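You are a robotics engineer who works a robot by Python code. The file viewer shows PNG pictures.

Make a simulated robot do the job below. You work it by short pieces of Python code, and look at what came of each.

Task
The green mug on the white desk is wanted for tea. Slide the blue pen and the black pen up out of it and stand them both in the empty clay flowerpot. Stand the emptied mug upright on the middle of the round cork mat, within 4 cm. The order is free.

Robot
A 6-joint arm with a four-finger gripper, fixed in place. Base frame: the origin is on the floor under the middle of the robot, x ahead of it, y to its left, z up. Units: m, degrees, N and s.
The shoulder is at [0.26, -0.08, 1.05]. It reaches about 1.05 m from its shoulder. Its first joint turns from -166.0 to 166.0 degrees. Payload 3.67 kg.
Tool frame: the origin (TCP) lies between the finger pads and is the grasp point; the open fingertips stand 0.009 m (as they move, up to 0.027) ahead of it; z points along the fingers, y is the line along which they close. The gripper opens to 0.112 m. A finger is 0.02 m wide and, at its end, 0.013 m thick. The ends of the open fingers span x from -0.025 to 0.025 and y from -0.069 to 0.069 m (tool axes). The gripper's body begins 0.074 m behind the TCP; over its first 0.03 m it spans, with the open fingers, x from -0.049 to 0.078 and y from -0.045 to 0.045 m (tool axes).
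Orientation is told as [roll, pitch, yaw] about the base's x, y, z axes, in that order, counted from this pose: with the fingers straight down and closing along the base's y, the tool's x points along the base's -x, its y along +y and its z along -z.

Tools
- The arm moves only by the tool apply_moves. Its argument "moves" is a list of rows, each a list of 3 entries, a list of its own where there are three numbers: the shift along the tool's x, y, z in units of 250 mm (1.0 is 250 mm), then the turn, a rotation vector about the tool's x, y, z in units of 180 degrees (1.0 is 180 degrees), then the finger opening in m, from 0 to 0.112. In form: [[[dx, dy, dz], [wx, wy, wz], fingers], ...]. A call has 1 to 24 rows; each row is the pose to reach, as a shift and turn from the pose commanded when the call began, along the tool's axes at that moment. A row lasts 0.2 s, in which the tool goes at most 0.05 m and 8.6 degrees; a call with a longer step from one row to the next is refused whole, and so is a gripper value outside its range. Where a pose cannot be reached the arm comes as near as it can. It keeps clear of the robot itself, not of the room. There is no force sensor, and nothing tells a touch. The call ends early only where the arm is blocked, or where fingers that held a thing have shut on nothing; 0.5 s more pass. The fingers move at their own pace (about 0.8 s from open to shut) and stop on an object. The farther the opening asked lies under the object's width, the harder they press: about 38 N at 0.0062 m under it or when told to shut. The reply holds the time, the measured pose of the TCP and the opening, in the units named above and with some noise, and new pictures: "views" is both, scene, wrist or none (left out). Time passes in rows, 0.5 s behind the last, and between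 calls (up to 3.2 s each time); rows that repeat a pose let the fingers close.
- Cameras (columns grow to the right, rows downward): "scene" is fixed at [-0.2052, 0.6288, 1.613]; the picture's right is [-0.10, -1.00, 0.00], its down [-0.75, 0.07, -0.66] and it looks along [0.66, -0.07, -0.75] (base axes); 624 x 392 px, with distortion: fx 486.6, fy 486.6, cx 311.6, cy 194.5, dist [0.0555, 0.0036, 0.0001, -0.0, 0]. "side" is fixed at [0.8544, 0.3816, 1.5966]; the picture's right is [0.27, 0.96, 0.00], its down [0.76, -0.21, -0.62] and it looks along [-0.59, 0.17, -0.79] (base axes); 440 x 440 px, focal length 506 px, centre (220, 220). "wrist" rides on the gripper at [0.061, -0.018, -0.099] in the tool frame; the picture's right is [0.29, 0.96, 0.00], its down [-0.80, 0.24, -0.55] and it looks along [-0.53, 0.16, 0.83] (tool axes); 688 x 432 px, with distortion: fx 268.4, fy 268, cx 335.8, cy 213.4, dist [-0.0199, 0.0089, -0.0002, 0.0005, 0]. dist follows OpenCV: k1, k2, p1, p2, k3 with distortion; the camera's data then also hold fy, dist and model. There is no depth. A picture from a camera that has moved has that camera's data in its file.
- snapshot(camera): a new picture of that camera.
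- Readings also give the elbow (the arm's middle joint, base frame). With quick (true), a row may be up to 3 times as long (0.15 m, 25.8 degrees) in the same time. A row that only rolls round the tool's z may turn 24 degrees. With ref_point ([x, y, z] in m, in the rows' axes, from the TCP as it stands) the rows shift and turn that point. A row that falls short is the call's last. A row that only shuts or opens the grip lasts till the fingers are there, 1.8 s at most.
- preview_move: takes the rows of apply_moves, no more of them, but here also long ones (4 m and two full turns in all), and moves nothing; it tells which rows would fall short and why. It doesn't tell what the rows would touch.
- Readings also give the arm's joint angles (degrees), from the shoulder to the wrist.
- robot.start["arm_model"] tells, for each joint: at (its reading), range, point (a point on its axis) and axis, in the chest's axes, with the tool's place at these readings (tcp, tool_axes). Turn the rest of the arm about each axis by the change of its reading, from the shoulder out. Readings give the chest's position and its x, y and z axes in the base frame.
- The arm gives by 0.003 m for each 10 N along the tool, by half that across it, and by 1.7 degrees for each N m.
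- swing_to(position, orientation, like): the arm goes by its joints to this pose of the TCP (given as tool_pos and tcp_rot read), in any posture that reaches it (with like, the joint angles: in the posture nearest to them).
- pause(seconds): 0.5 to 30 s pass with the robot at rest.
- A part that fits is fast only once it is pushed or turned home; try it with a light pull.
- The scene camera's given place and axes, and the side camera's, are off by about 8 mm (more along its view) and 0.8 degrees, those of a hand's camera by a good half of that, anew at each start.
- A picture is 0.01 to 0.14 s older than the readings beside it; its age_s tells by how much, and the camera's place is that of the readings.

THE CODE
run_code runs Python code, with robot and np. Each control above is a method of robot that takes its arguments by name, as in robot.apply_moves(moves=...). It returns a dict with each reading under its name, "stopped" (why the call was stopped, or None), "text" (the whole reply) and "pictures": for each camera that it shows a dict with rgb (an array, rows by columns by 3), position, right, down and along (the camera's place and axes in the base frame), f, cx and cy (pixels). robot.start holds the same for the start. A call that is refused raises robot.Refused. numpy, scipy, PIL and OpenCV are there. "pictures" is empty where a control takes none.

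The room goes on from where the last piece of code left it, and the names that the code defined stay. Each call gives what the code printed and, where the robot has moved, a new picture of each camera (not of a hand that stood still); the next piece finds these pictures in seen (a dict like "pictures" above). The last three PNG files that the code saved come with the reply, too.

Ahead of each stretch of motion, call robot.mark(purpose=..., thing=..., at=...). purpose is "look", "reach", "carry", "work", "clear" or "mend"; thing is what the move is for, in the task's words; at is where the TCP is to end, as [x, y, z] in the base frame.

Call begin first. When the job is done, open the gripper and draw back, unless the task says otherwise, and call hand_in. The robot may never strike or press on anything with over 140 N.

Request:
begin()

```text
The code runs in /workdir/runs/start0.
time_s: 0.0
tool_pos: [0.3491, 0.2992, 1.1575]
tcp_rot: [0.0, 0.1, 0.0]
grip_width: 0.1121
joint angles: [-87.2, -3.6, 0.0, 112.0, 0.0, 71.6, 87.2]
elbow: [0.262, -0.0653, 1.4728]
chest position: [0.2606, 0.0008, 1.0487]
chest axes: [[1.0, -0.0002, -0.0011], [0.0002, 1.0, -0.0003], [0.0011, 0.0003, 1.0]]
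at 0 s; pictures: scene, wrist, side
```

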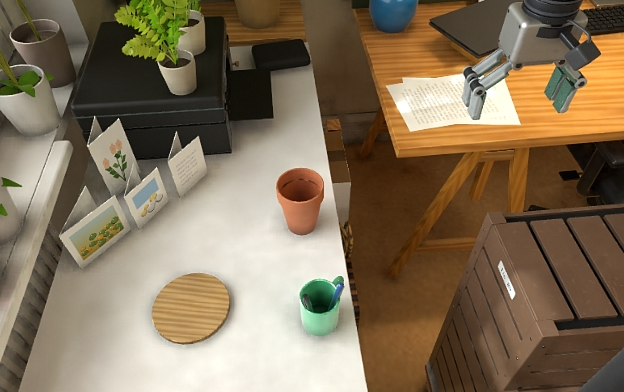

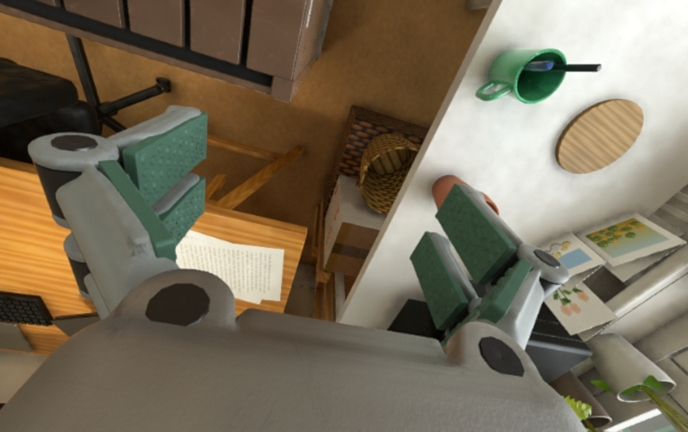

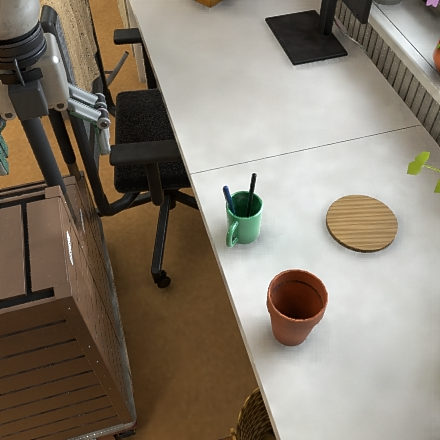

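```python
import pprint, cv2
from PIL import Image
s=robot.start
for k,v in s.items():
    if k!='pictures': print(k, v)
for n,p in s['pictures'].items():
    print(n,{k:(v if k!='rgb' else v.shape) for k,v in p.items()})
def crop(p,box,sc,name):
    im=Image.fromarray(p['rgb']).crop(box)
    im=im.resize((im.width*sc,im.height*sc),Image.BICUBIC); im.save(name)
P=s['pictures']
crop(P['scene'],(260,150,380,350),6,'a.png')
crop(P['side'],(200,160,340,360),6,'b.png')
crop(P['wrist'],(420,20,660,220),5,'c.png')
```

```text
stopped None
text time_s: 0.0
tool_pos: [0.3491, 0.2992, 1.1575]
tcp_rot: [0.0, 0.1, 0.0]
grip_width: 0.1121
joint angles: [-87.2, -3.6, 0.0, 112.0, 0.0, 71.6, 87.2]
elbow: [0.262, -0.0653, 1.4728]
chest position: [0.2606, 0.0008, 1.0487]
chest axes: [[1.0, -0.0002, -0.0011], [0.0002, 1.0, -0.0003], [0.0011, 0.0003, 1.0]]
time_s 0.0
tool_pos [0.3491, 0.2992, 1.1575]
tcp_rot [0.0, 0.1, 0.0]
grip_width 0.1121
joint angles [-87.2, -3.6, 0.0, 112.0, 0.0, 71.6, 87.2]
elbow [0.262, -0.0653, 1.4728]
chest position [0.2606, 0.0008, 1.0487]
chest axes [[1.0, -0.0002, -0.0011], [0.0002, 1.0, -0.0003], [0.0011, 0.0003, 1.0]]
arm_model {'at': [-87.17, -3.61, 0.0, 111.97, 0.01, 71.63, 87.16], 'range': [[-164.0, 164.0], [-84.0, 118.0], [0.0, 0.0], [2.0, 147.0], [-164.0, 164.0], [-115.0, 115.0], [-172.0, 172.0]], 'point': [[-0.001, -0.0803, -0.149], [-0.0011, -0.0804, 0.001], [-0.0017, -0.0884, 0.128], [-0.0009, -0.0672, 0.4267], [0.0053, 0.0594, 0.4268], [0.0863, 0.2984, 0.3464], [0.0864, 0.2984, 0.2764]], 'axis': [[0.0011, 0.0003, -1.0], [-0.9988, 0.0494, -0.0011], [0.0, 0.0, 0.0], [-0.9988, 0.0494, -0.0011], [0.0472, 0.948, -0.3147], [-0.9988, 0.0495, -0.0009], [0.001, 0.0005, -1.0]], 'slides': [False, False, False, False, False, False, False], 'tcp': [0.0865, 0.2985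, 0.1099], 'tool_axes': [[-1.0, 0.0, -0.001], [0.0, 1.0, 0.0005], [0.001, 0.0005, -1.0]]}
scene {'position': array([-0.2052,  0.6288,  1.613 ]), 'right': array([-0.0993, -0.9951,  0.    ]), 'down': array([-0.7451,  0.0744, -0.6628]), 'along': array([ 0.6595, -0.0658, -0.7488]), 'f': 486.6, 'cx': 311.6, 'cy': 194.5, 'fy': 486.6, 'dist': array([ 0.0555,  0.0036,  0.0001, -0.    ,  0.    ]), 'model': 'radial', 'age_s': 0.107, 'rgb': (392, 624, 3)}
wrist {'position': array([0.2886, 0.2816, 1.256 ]), 'right': array([-0.2882,  0.9575,  0.0015]), 'down': array([0.798 , 0.2394, 0.553 ]), 'along': array([ 0.5292,  0.1606, -0.8332]), 'f': 268.4, 'cx': 335.8, 'cy': 213.4, 'fy': 268.0, 'dist': array([-0.0199,  0.0089, -0.0002,  0.0005,  0.    ]), 'model': 'radial', 'age_s': 0.018, 'rgb': (432, 688, 3)}
side {'position': array([0.8544, 0.3816, 1.5966]), 'right': array([0.2728, 0.9621, 0.    ]), 'down': array([ 0.7581, -0.215 , -0.6156]), 'along': array([-0.5923,  0.168 , -0.788 ]), 'f': 505.6, 'cx': 220.0, 'cy': 220.0, 'age_s': 0.092, 'rgb': (440, 440, 3)}
at 0 s; pictures: a.png, b.png, c.png
```

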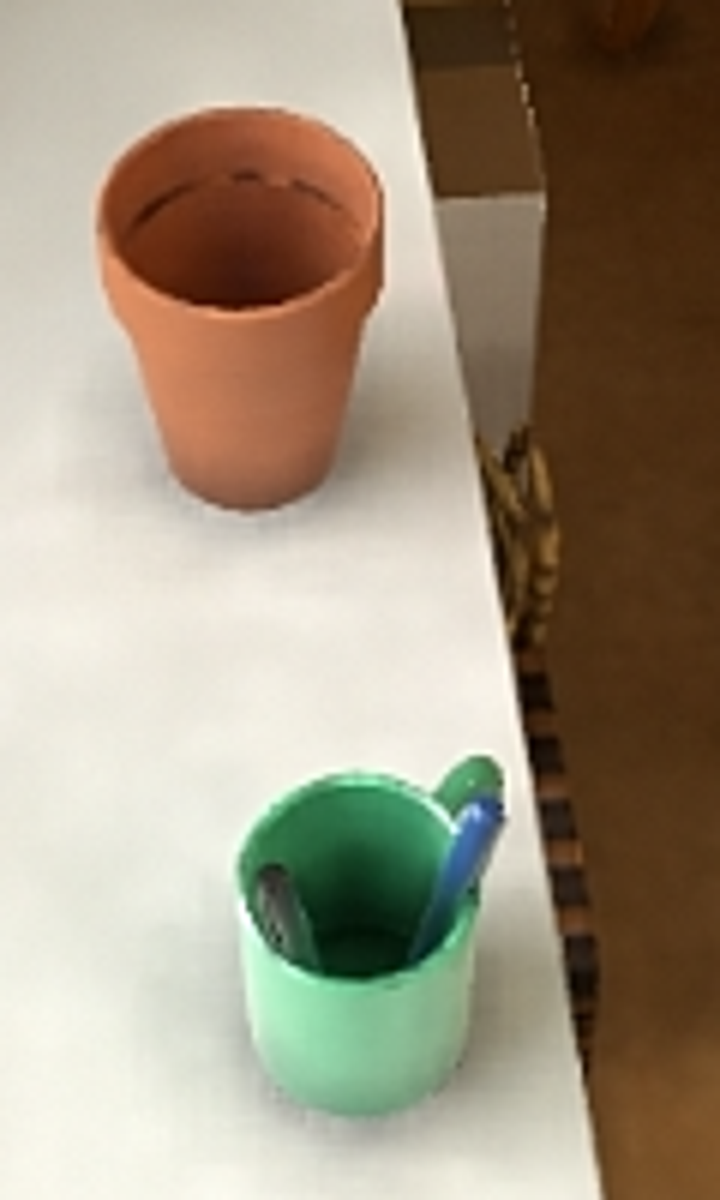

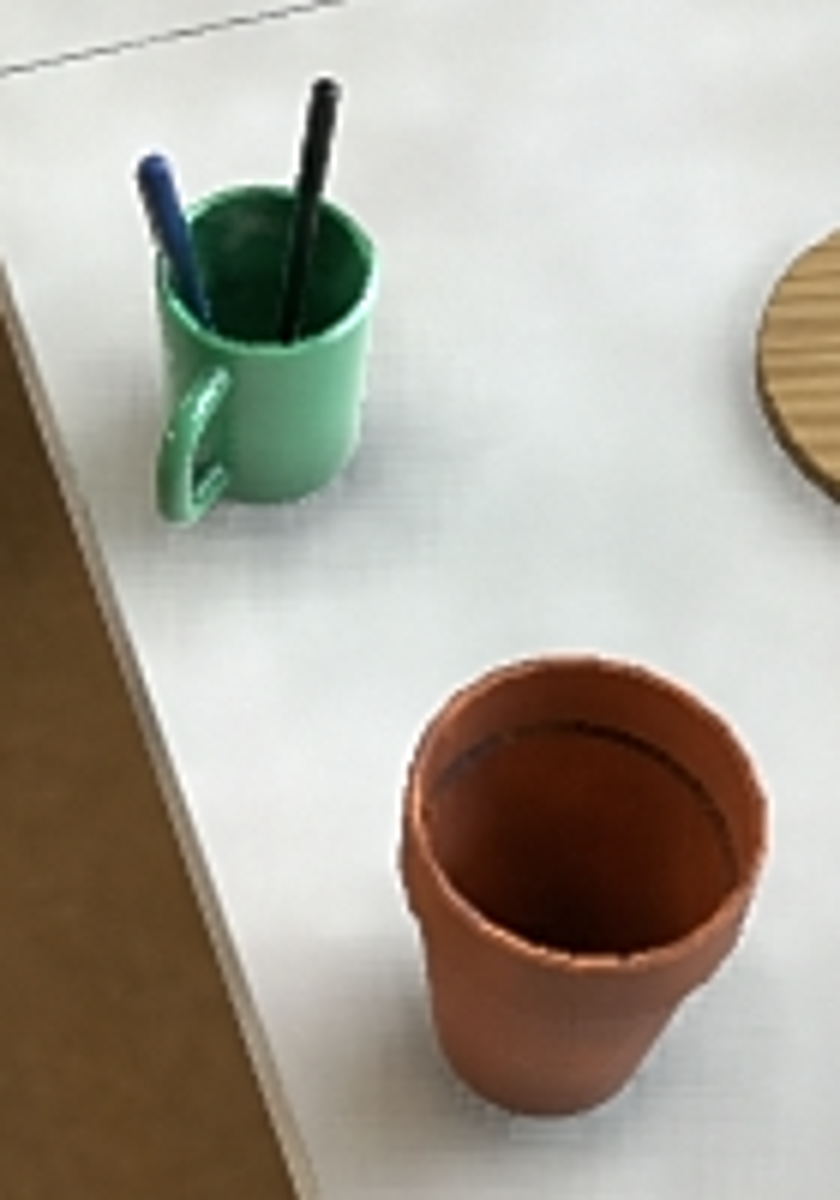

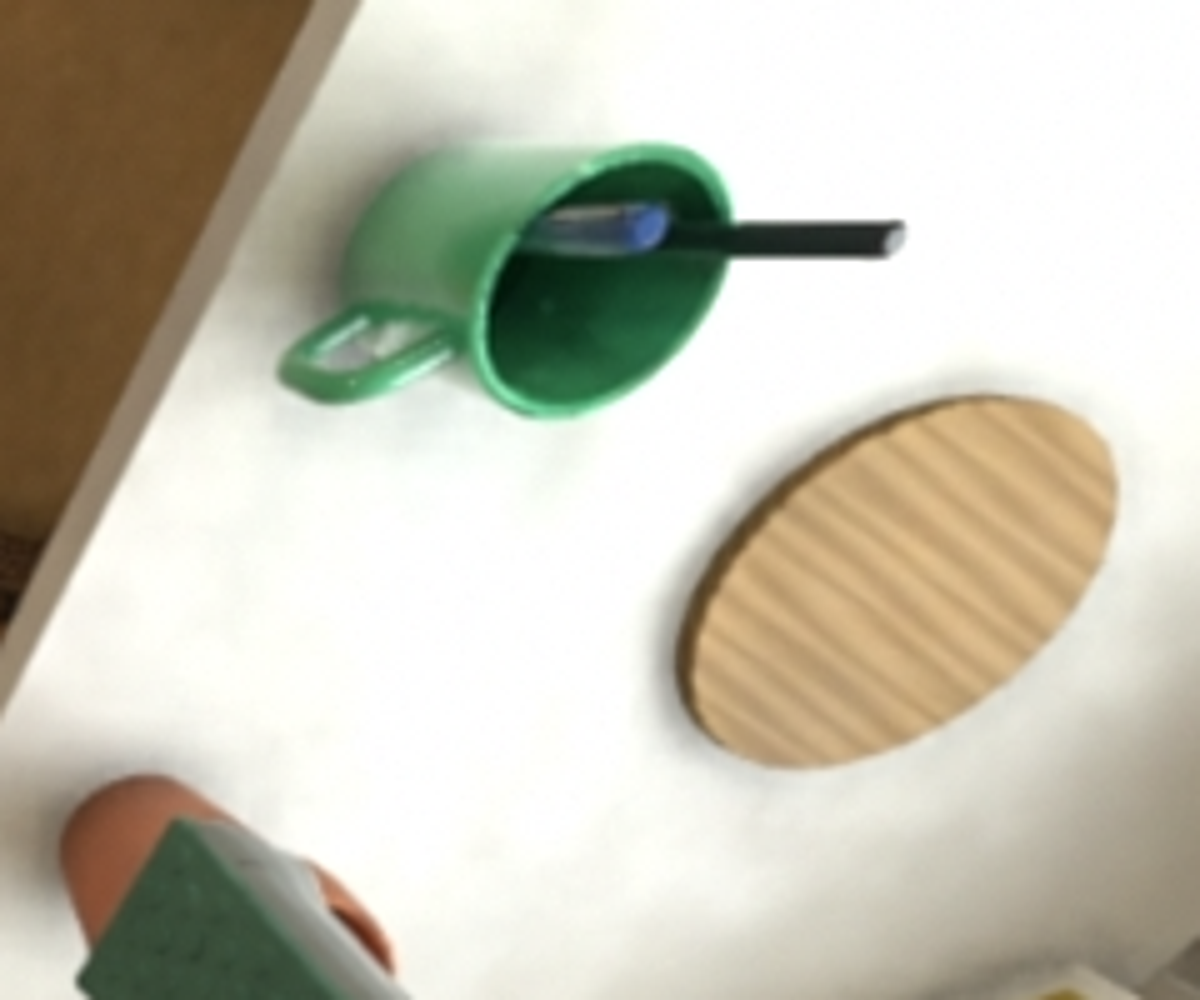

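```python
from scipy.spatial.transform import Rotation as Rot
from scipy.optimize import least_squares
np.set_printoptions(precision=4,suppress=True)
def KD(p):
    K=np.array([[p['f'],0,p['cx']],[0,p.get('fy',p['f']),p['cy']],[0,0,1.]])
    D=np.array(p.get('dist',np.zeros(5)),float)
    return K,D
def RM(p): return np.array([p['right'],p['down'],p['along']],float)
def ray(p,uv):
    K,D=KD(p)
    n=cv2.undistortPoints(np.array([[uv]],float),K,D)[0,0]
    d=RM(p).T@np.array([n[0],n[1],1.]); return np.array(p['position'],float),d/np.linalg.norm(d)
def proj(p,X):
    K,D=KD(p); X=np.atleast_2d(np.array(X,float))
    c=(X-p['position'])@RM(p).T
    return cv2.projectPoints(c,np.zeros(3),np.zeros(3),K,D)[0][:,0]
def tri(obs):
    A=np.zeros((3,3));b=np.zeros(3);rs=[ray(p,uv) for p,uv in obs]
    for o,d in rs:
        M=np.eye(3)-np.outer(d,d);A+=M;b+=M@o
    X=np.linalg.solve(A,b)
    return X,[np.round(np.linalg.norm(np.cross(X-o,d)),4) for o,d in rs]
def onz(p,uv,z):
    o,d=ray(p,uv); return o+d*(z-o[2])/d[2]
def avg(cam,n=6):
    ims=[];
    for i in range(n):
        r=robot.snapshot(camera=cam); p=r['pictures'][cam]; ims.append(p['rgb'].astype(float))
    p=dict(p); p['rgb']=np.clip(np.mean(ims,0)+.5,0,255).astype(np.uint8); return p
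P0={c:avg(c) for c in ['scene','side','wrist']}
def un(box,sc,uv): return (box[0]+uv[0]/sc-.5, box[1]+uv[1]/sc-.5)
a=lambda u,v:(P0['scene'],un((260,150),6,(u,v)))
b=lambda u,v:(P0['side'],un((200,160),6,(u,v)))
c=lambda u,v:(P0['wrist'],un((420,20),5,(u,v)))
print('blue top',tri([a(487,810),b(152,168),c(648,226)]))
print('black top',tri([a(273,878),b(326,88),c(894,239)]))
print('mug rim',tri([a(357,877),b(268,268),c(603,280)]))
print('pot rim',tri([a(241,212),b(588,810)]))
print('mat',tri([(P0['scene'],(191,307)),(P0['side'],(361.5,222)),c(903,582)]))
crop(P0['scene'],(440,0,624,140),6,'a.png')
crop(P0['side'],(0,0,160,200),5,'b.png')
crop(P0['wrist'],(0,0,688,432),2,'c.png')
```

```text
blue top (array([0.2371, 0.5492, 0.8744]), [np.float64(0.0156), np.float64(0.0166), np.float64(0.0023)])
black top (array([0.2213, 0.6124, 0.8744]), [np.float64(0.015), np.float64(0.0169), np.float64(0.0033)])
mug rim (array([0.247, 0.585, 0.823]), [np.float64(0.0149), np.float64(0.0183), np.float64(0.004)])
pot rim (array([0.4876, 0.6007, 0.8674]), [np.float64(0.0163), np.float64(0.0163)])
mat (array([0.2968, 0.8349, 0.736 ]), [np.float64(0.0147), np.float64(0.0196), np.float64(0.006)])
at 0 s; pictures: a.png, b.png, c.png
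```

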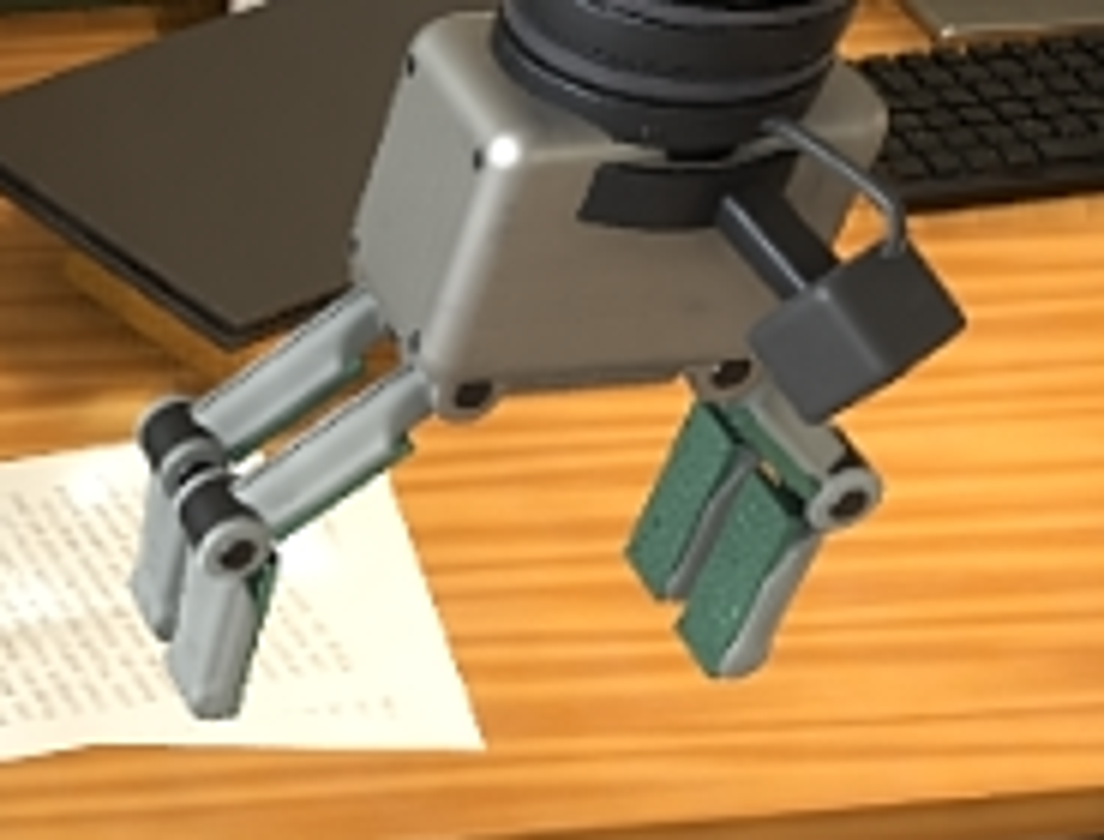

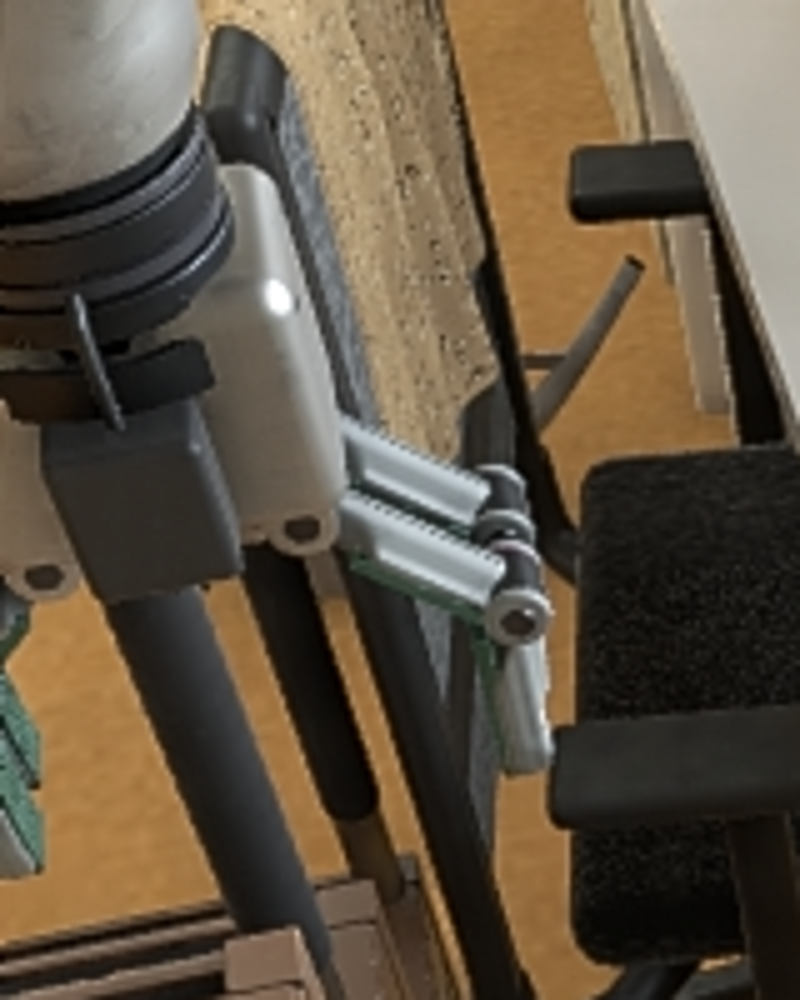

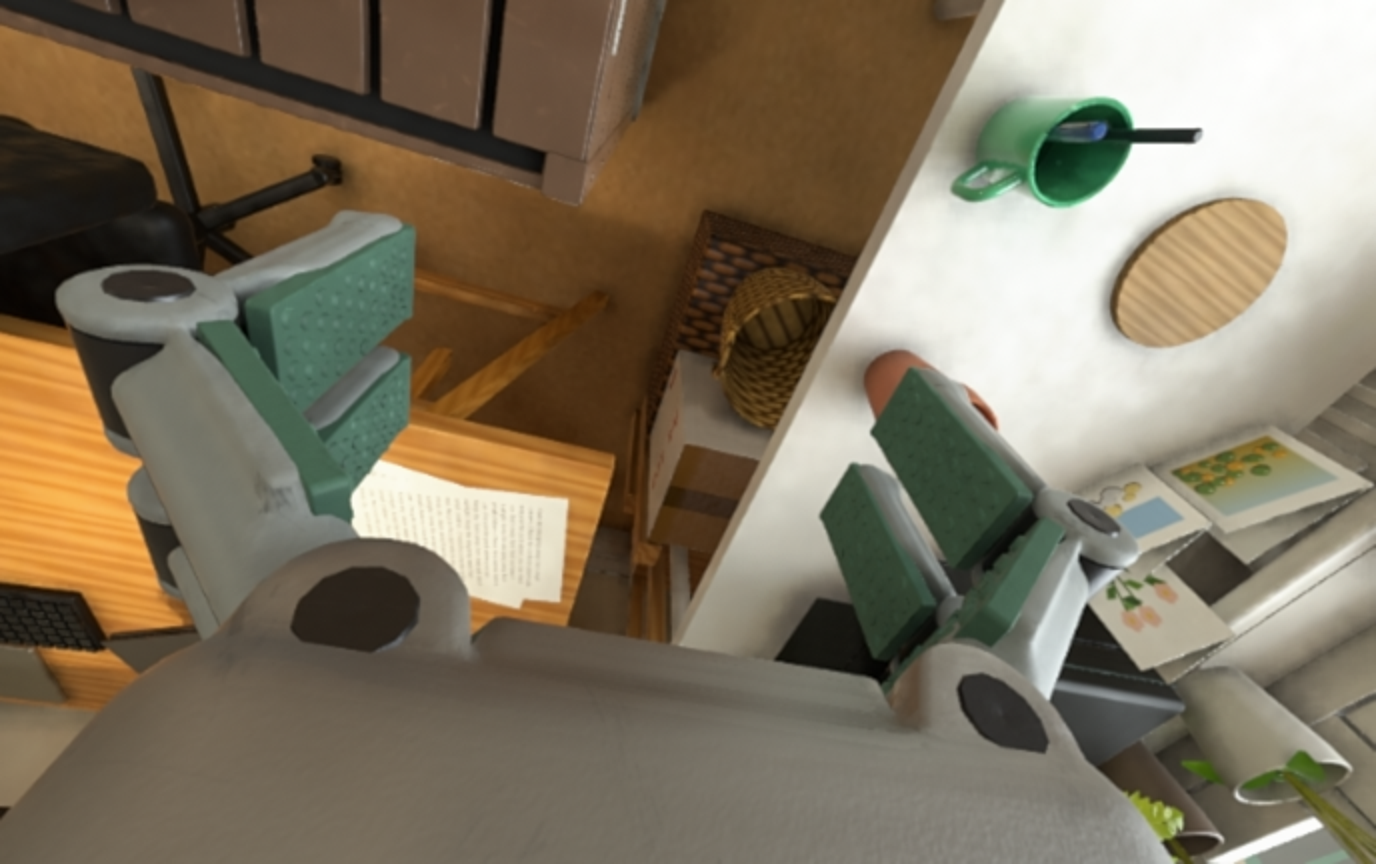

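```python
R0=np.diag([-1.,1,-1])
def Rtool(rpy): return Rot.from_euler('xyz',rpy,degrees=True).as_matrix()@R0
def rpy_of(R): return Rot.from_matrix(R@R0.T).as_euler('xyz',degrees=True)
from PIL import ImageDraw
def show(p,box,sc,name,pts=None,px=None,grid=0):
    im=Image.fromarray(p['rgb']).crop(box)
    im=im.resize((im.width*sc,im.height*sc),Image.BICUBIC)
    d=ImageDraw.Draw(im)
    L=[]
    if pts is not None: L+=[(q,'red') for q in proj(p,pts)]
    if px is not None: L+=[(q,'cyan') for q in px]
    for q,col in L:
        u=(q[0]+.5-box[0])*sc;v=(q[1]+.5-box[1])*sc
        d.ellipse([u-2,v-2,u+2,v+2],fill=col)
    im.save(name)
T0=np.array(s['tool_pos']);RT0=Rtool(s['tcp_rot'])
tips=np.array([[x,y,0.009] for y in(-.056,.056) for x in(.025,.005,-.005,-.025)])
tipso=np.array([[x,y,0.009] for y in(-.069,.069) for x in(.025,.005,-.005,-.025)])
W=T0+np.vstack([tips,tipso])@RT0.T
show(P0['scene'],(450,40,600,130),9,'a.png',W)
show(P0['side'],(0,70,130,190),9,'b.png',W)
show(P0['wrist'],(120,80,560,340),3,'c.png',W)
print(proj(P0['wrist'],W[:8]))
```

```text
[[212.7369 108.3237]
 [210.5061 155.782 ]
 [209.5743 176.3606]
 [207.9999 212.4586]
 [469.5307 183.4202]
 [447.0265 218.4063]
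 [437.0516 233.8761]
 [419.22   261.4642]]
at 0 s; pictures: a.png, b.png, c.png
```

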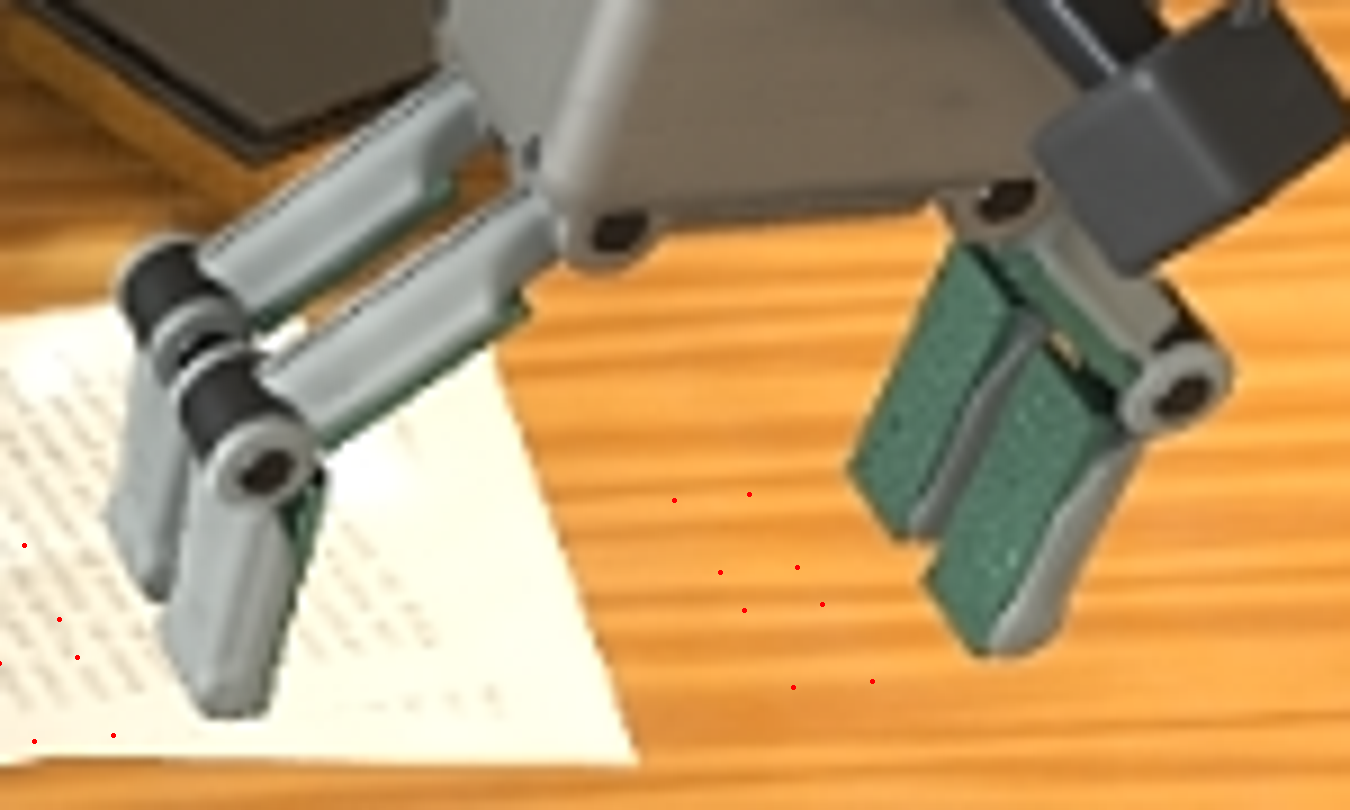

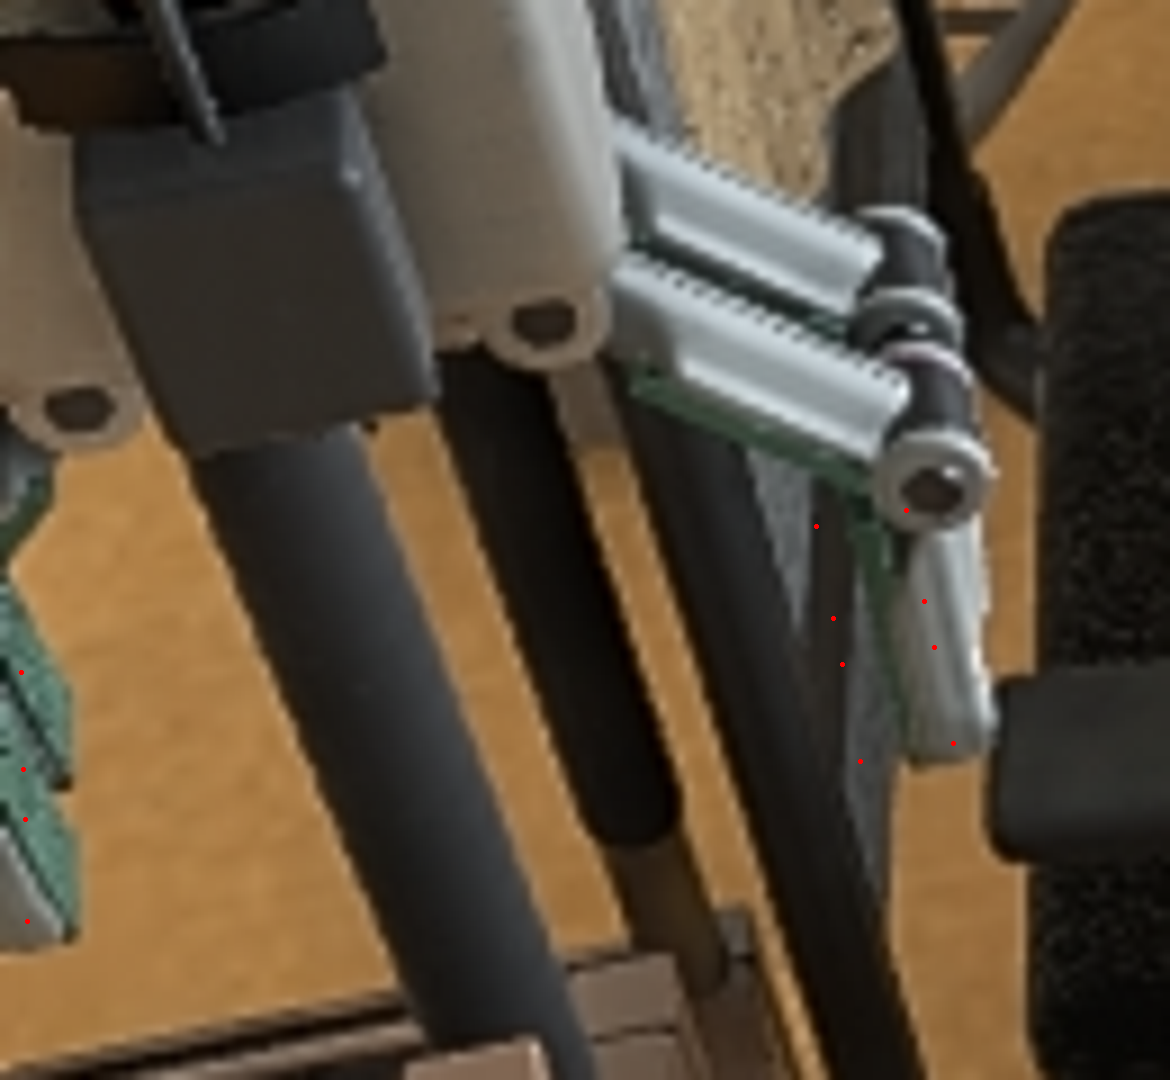

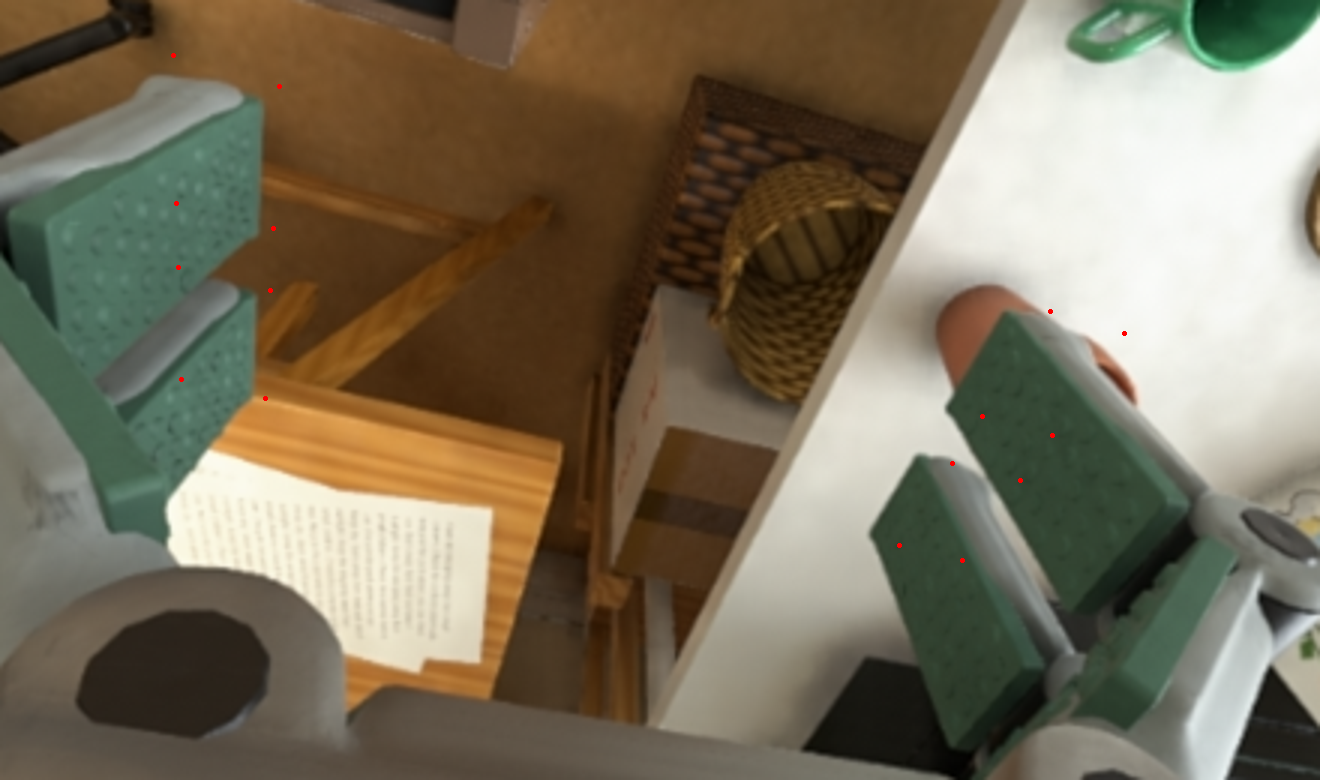

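```python
show(P0['scene'],(370,50,624,392),4,'a.png')
show(P0['scene'],(40,100,260,360),5,'b.png')
show(P0['wrist'],(520,80,688,350),5,'c.png')
```

```text
at 0 s; pictures: a.png, b.png, c.png
```

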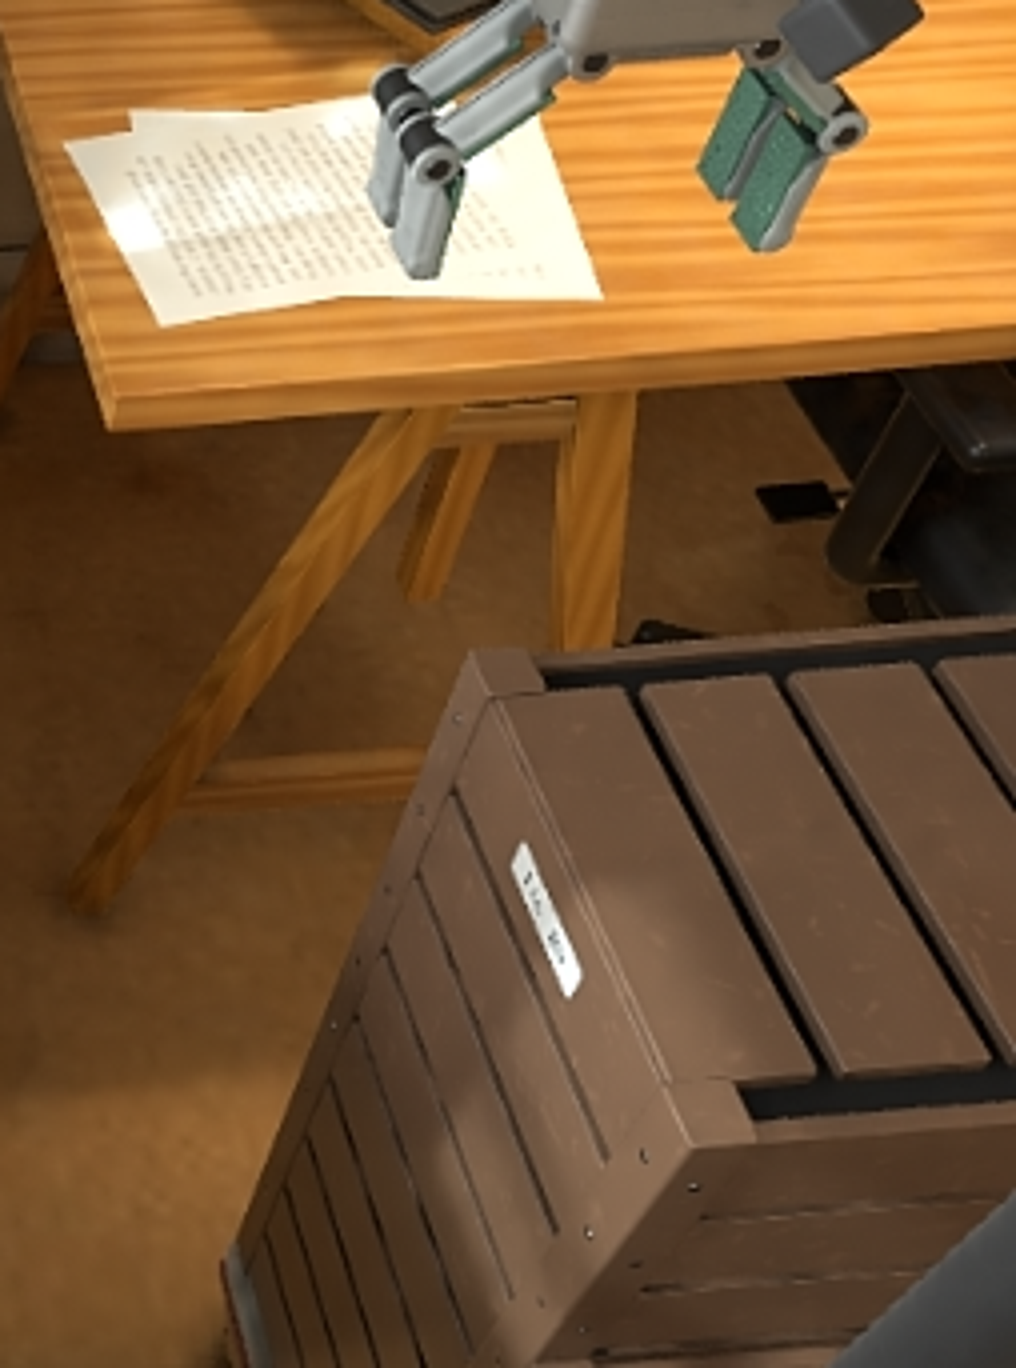

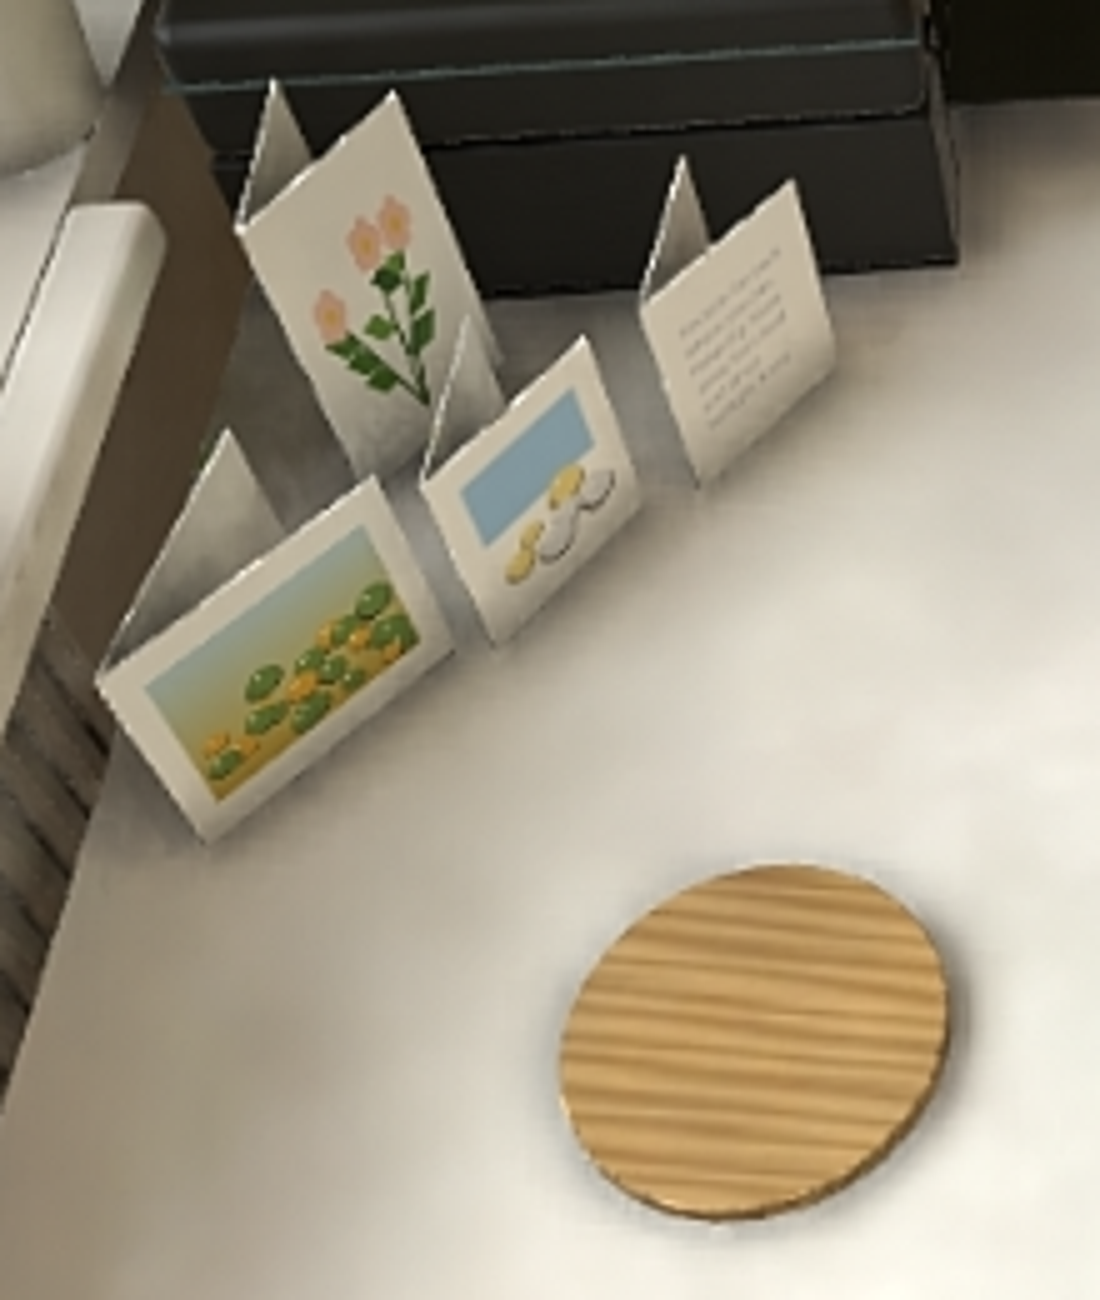

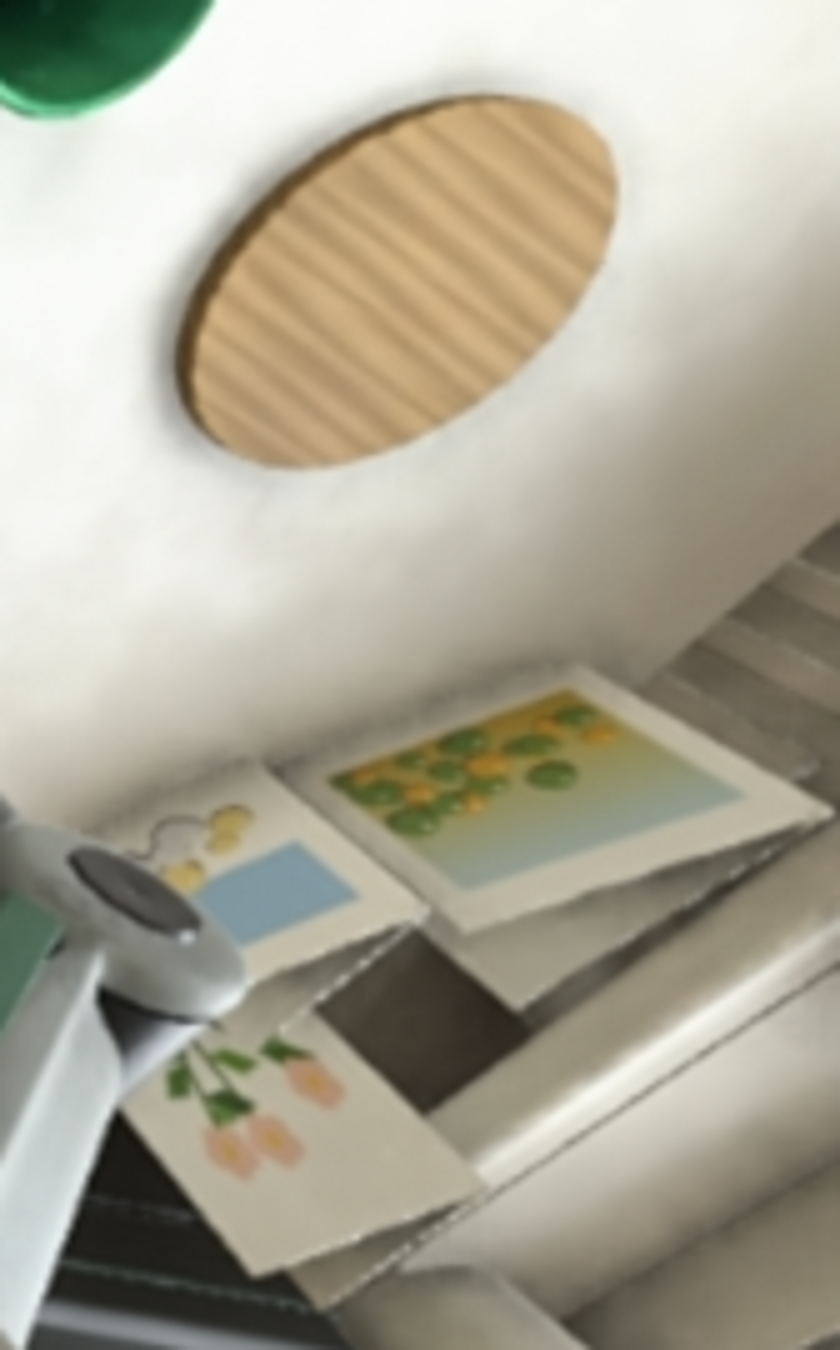

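```python
show(P0['side'],(0,170,180,440),5,'a.png')
show(P0['wrist'],(160,0,380,330),4,'b.png')
show(P0['side'],(300,170,420,270),8,'c.png')
```

```text
at 0 s; pictures: a.png, b.png, c.png
```

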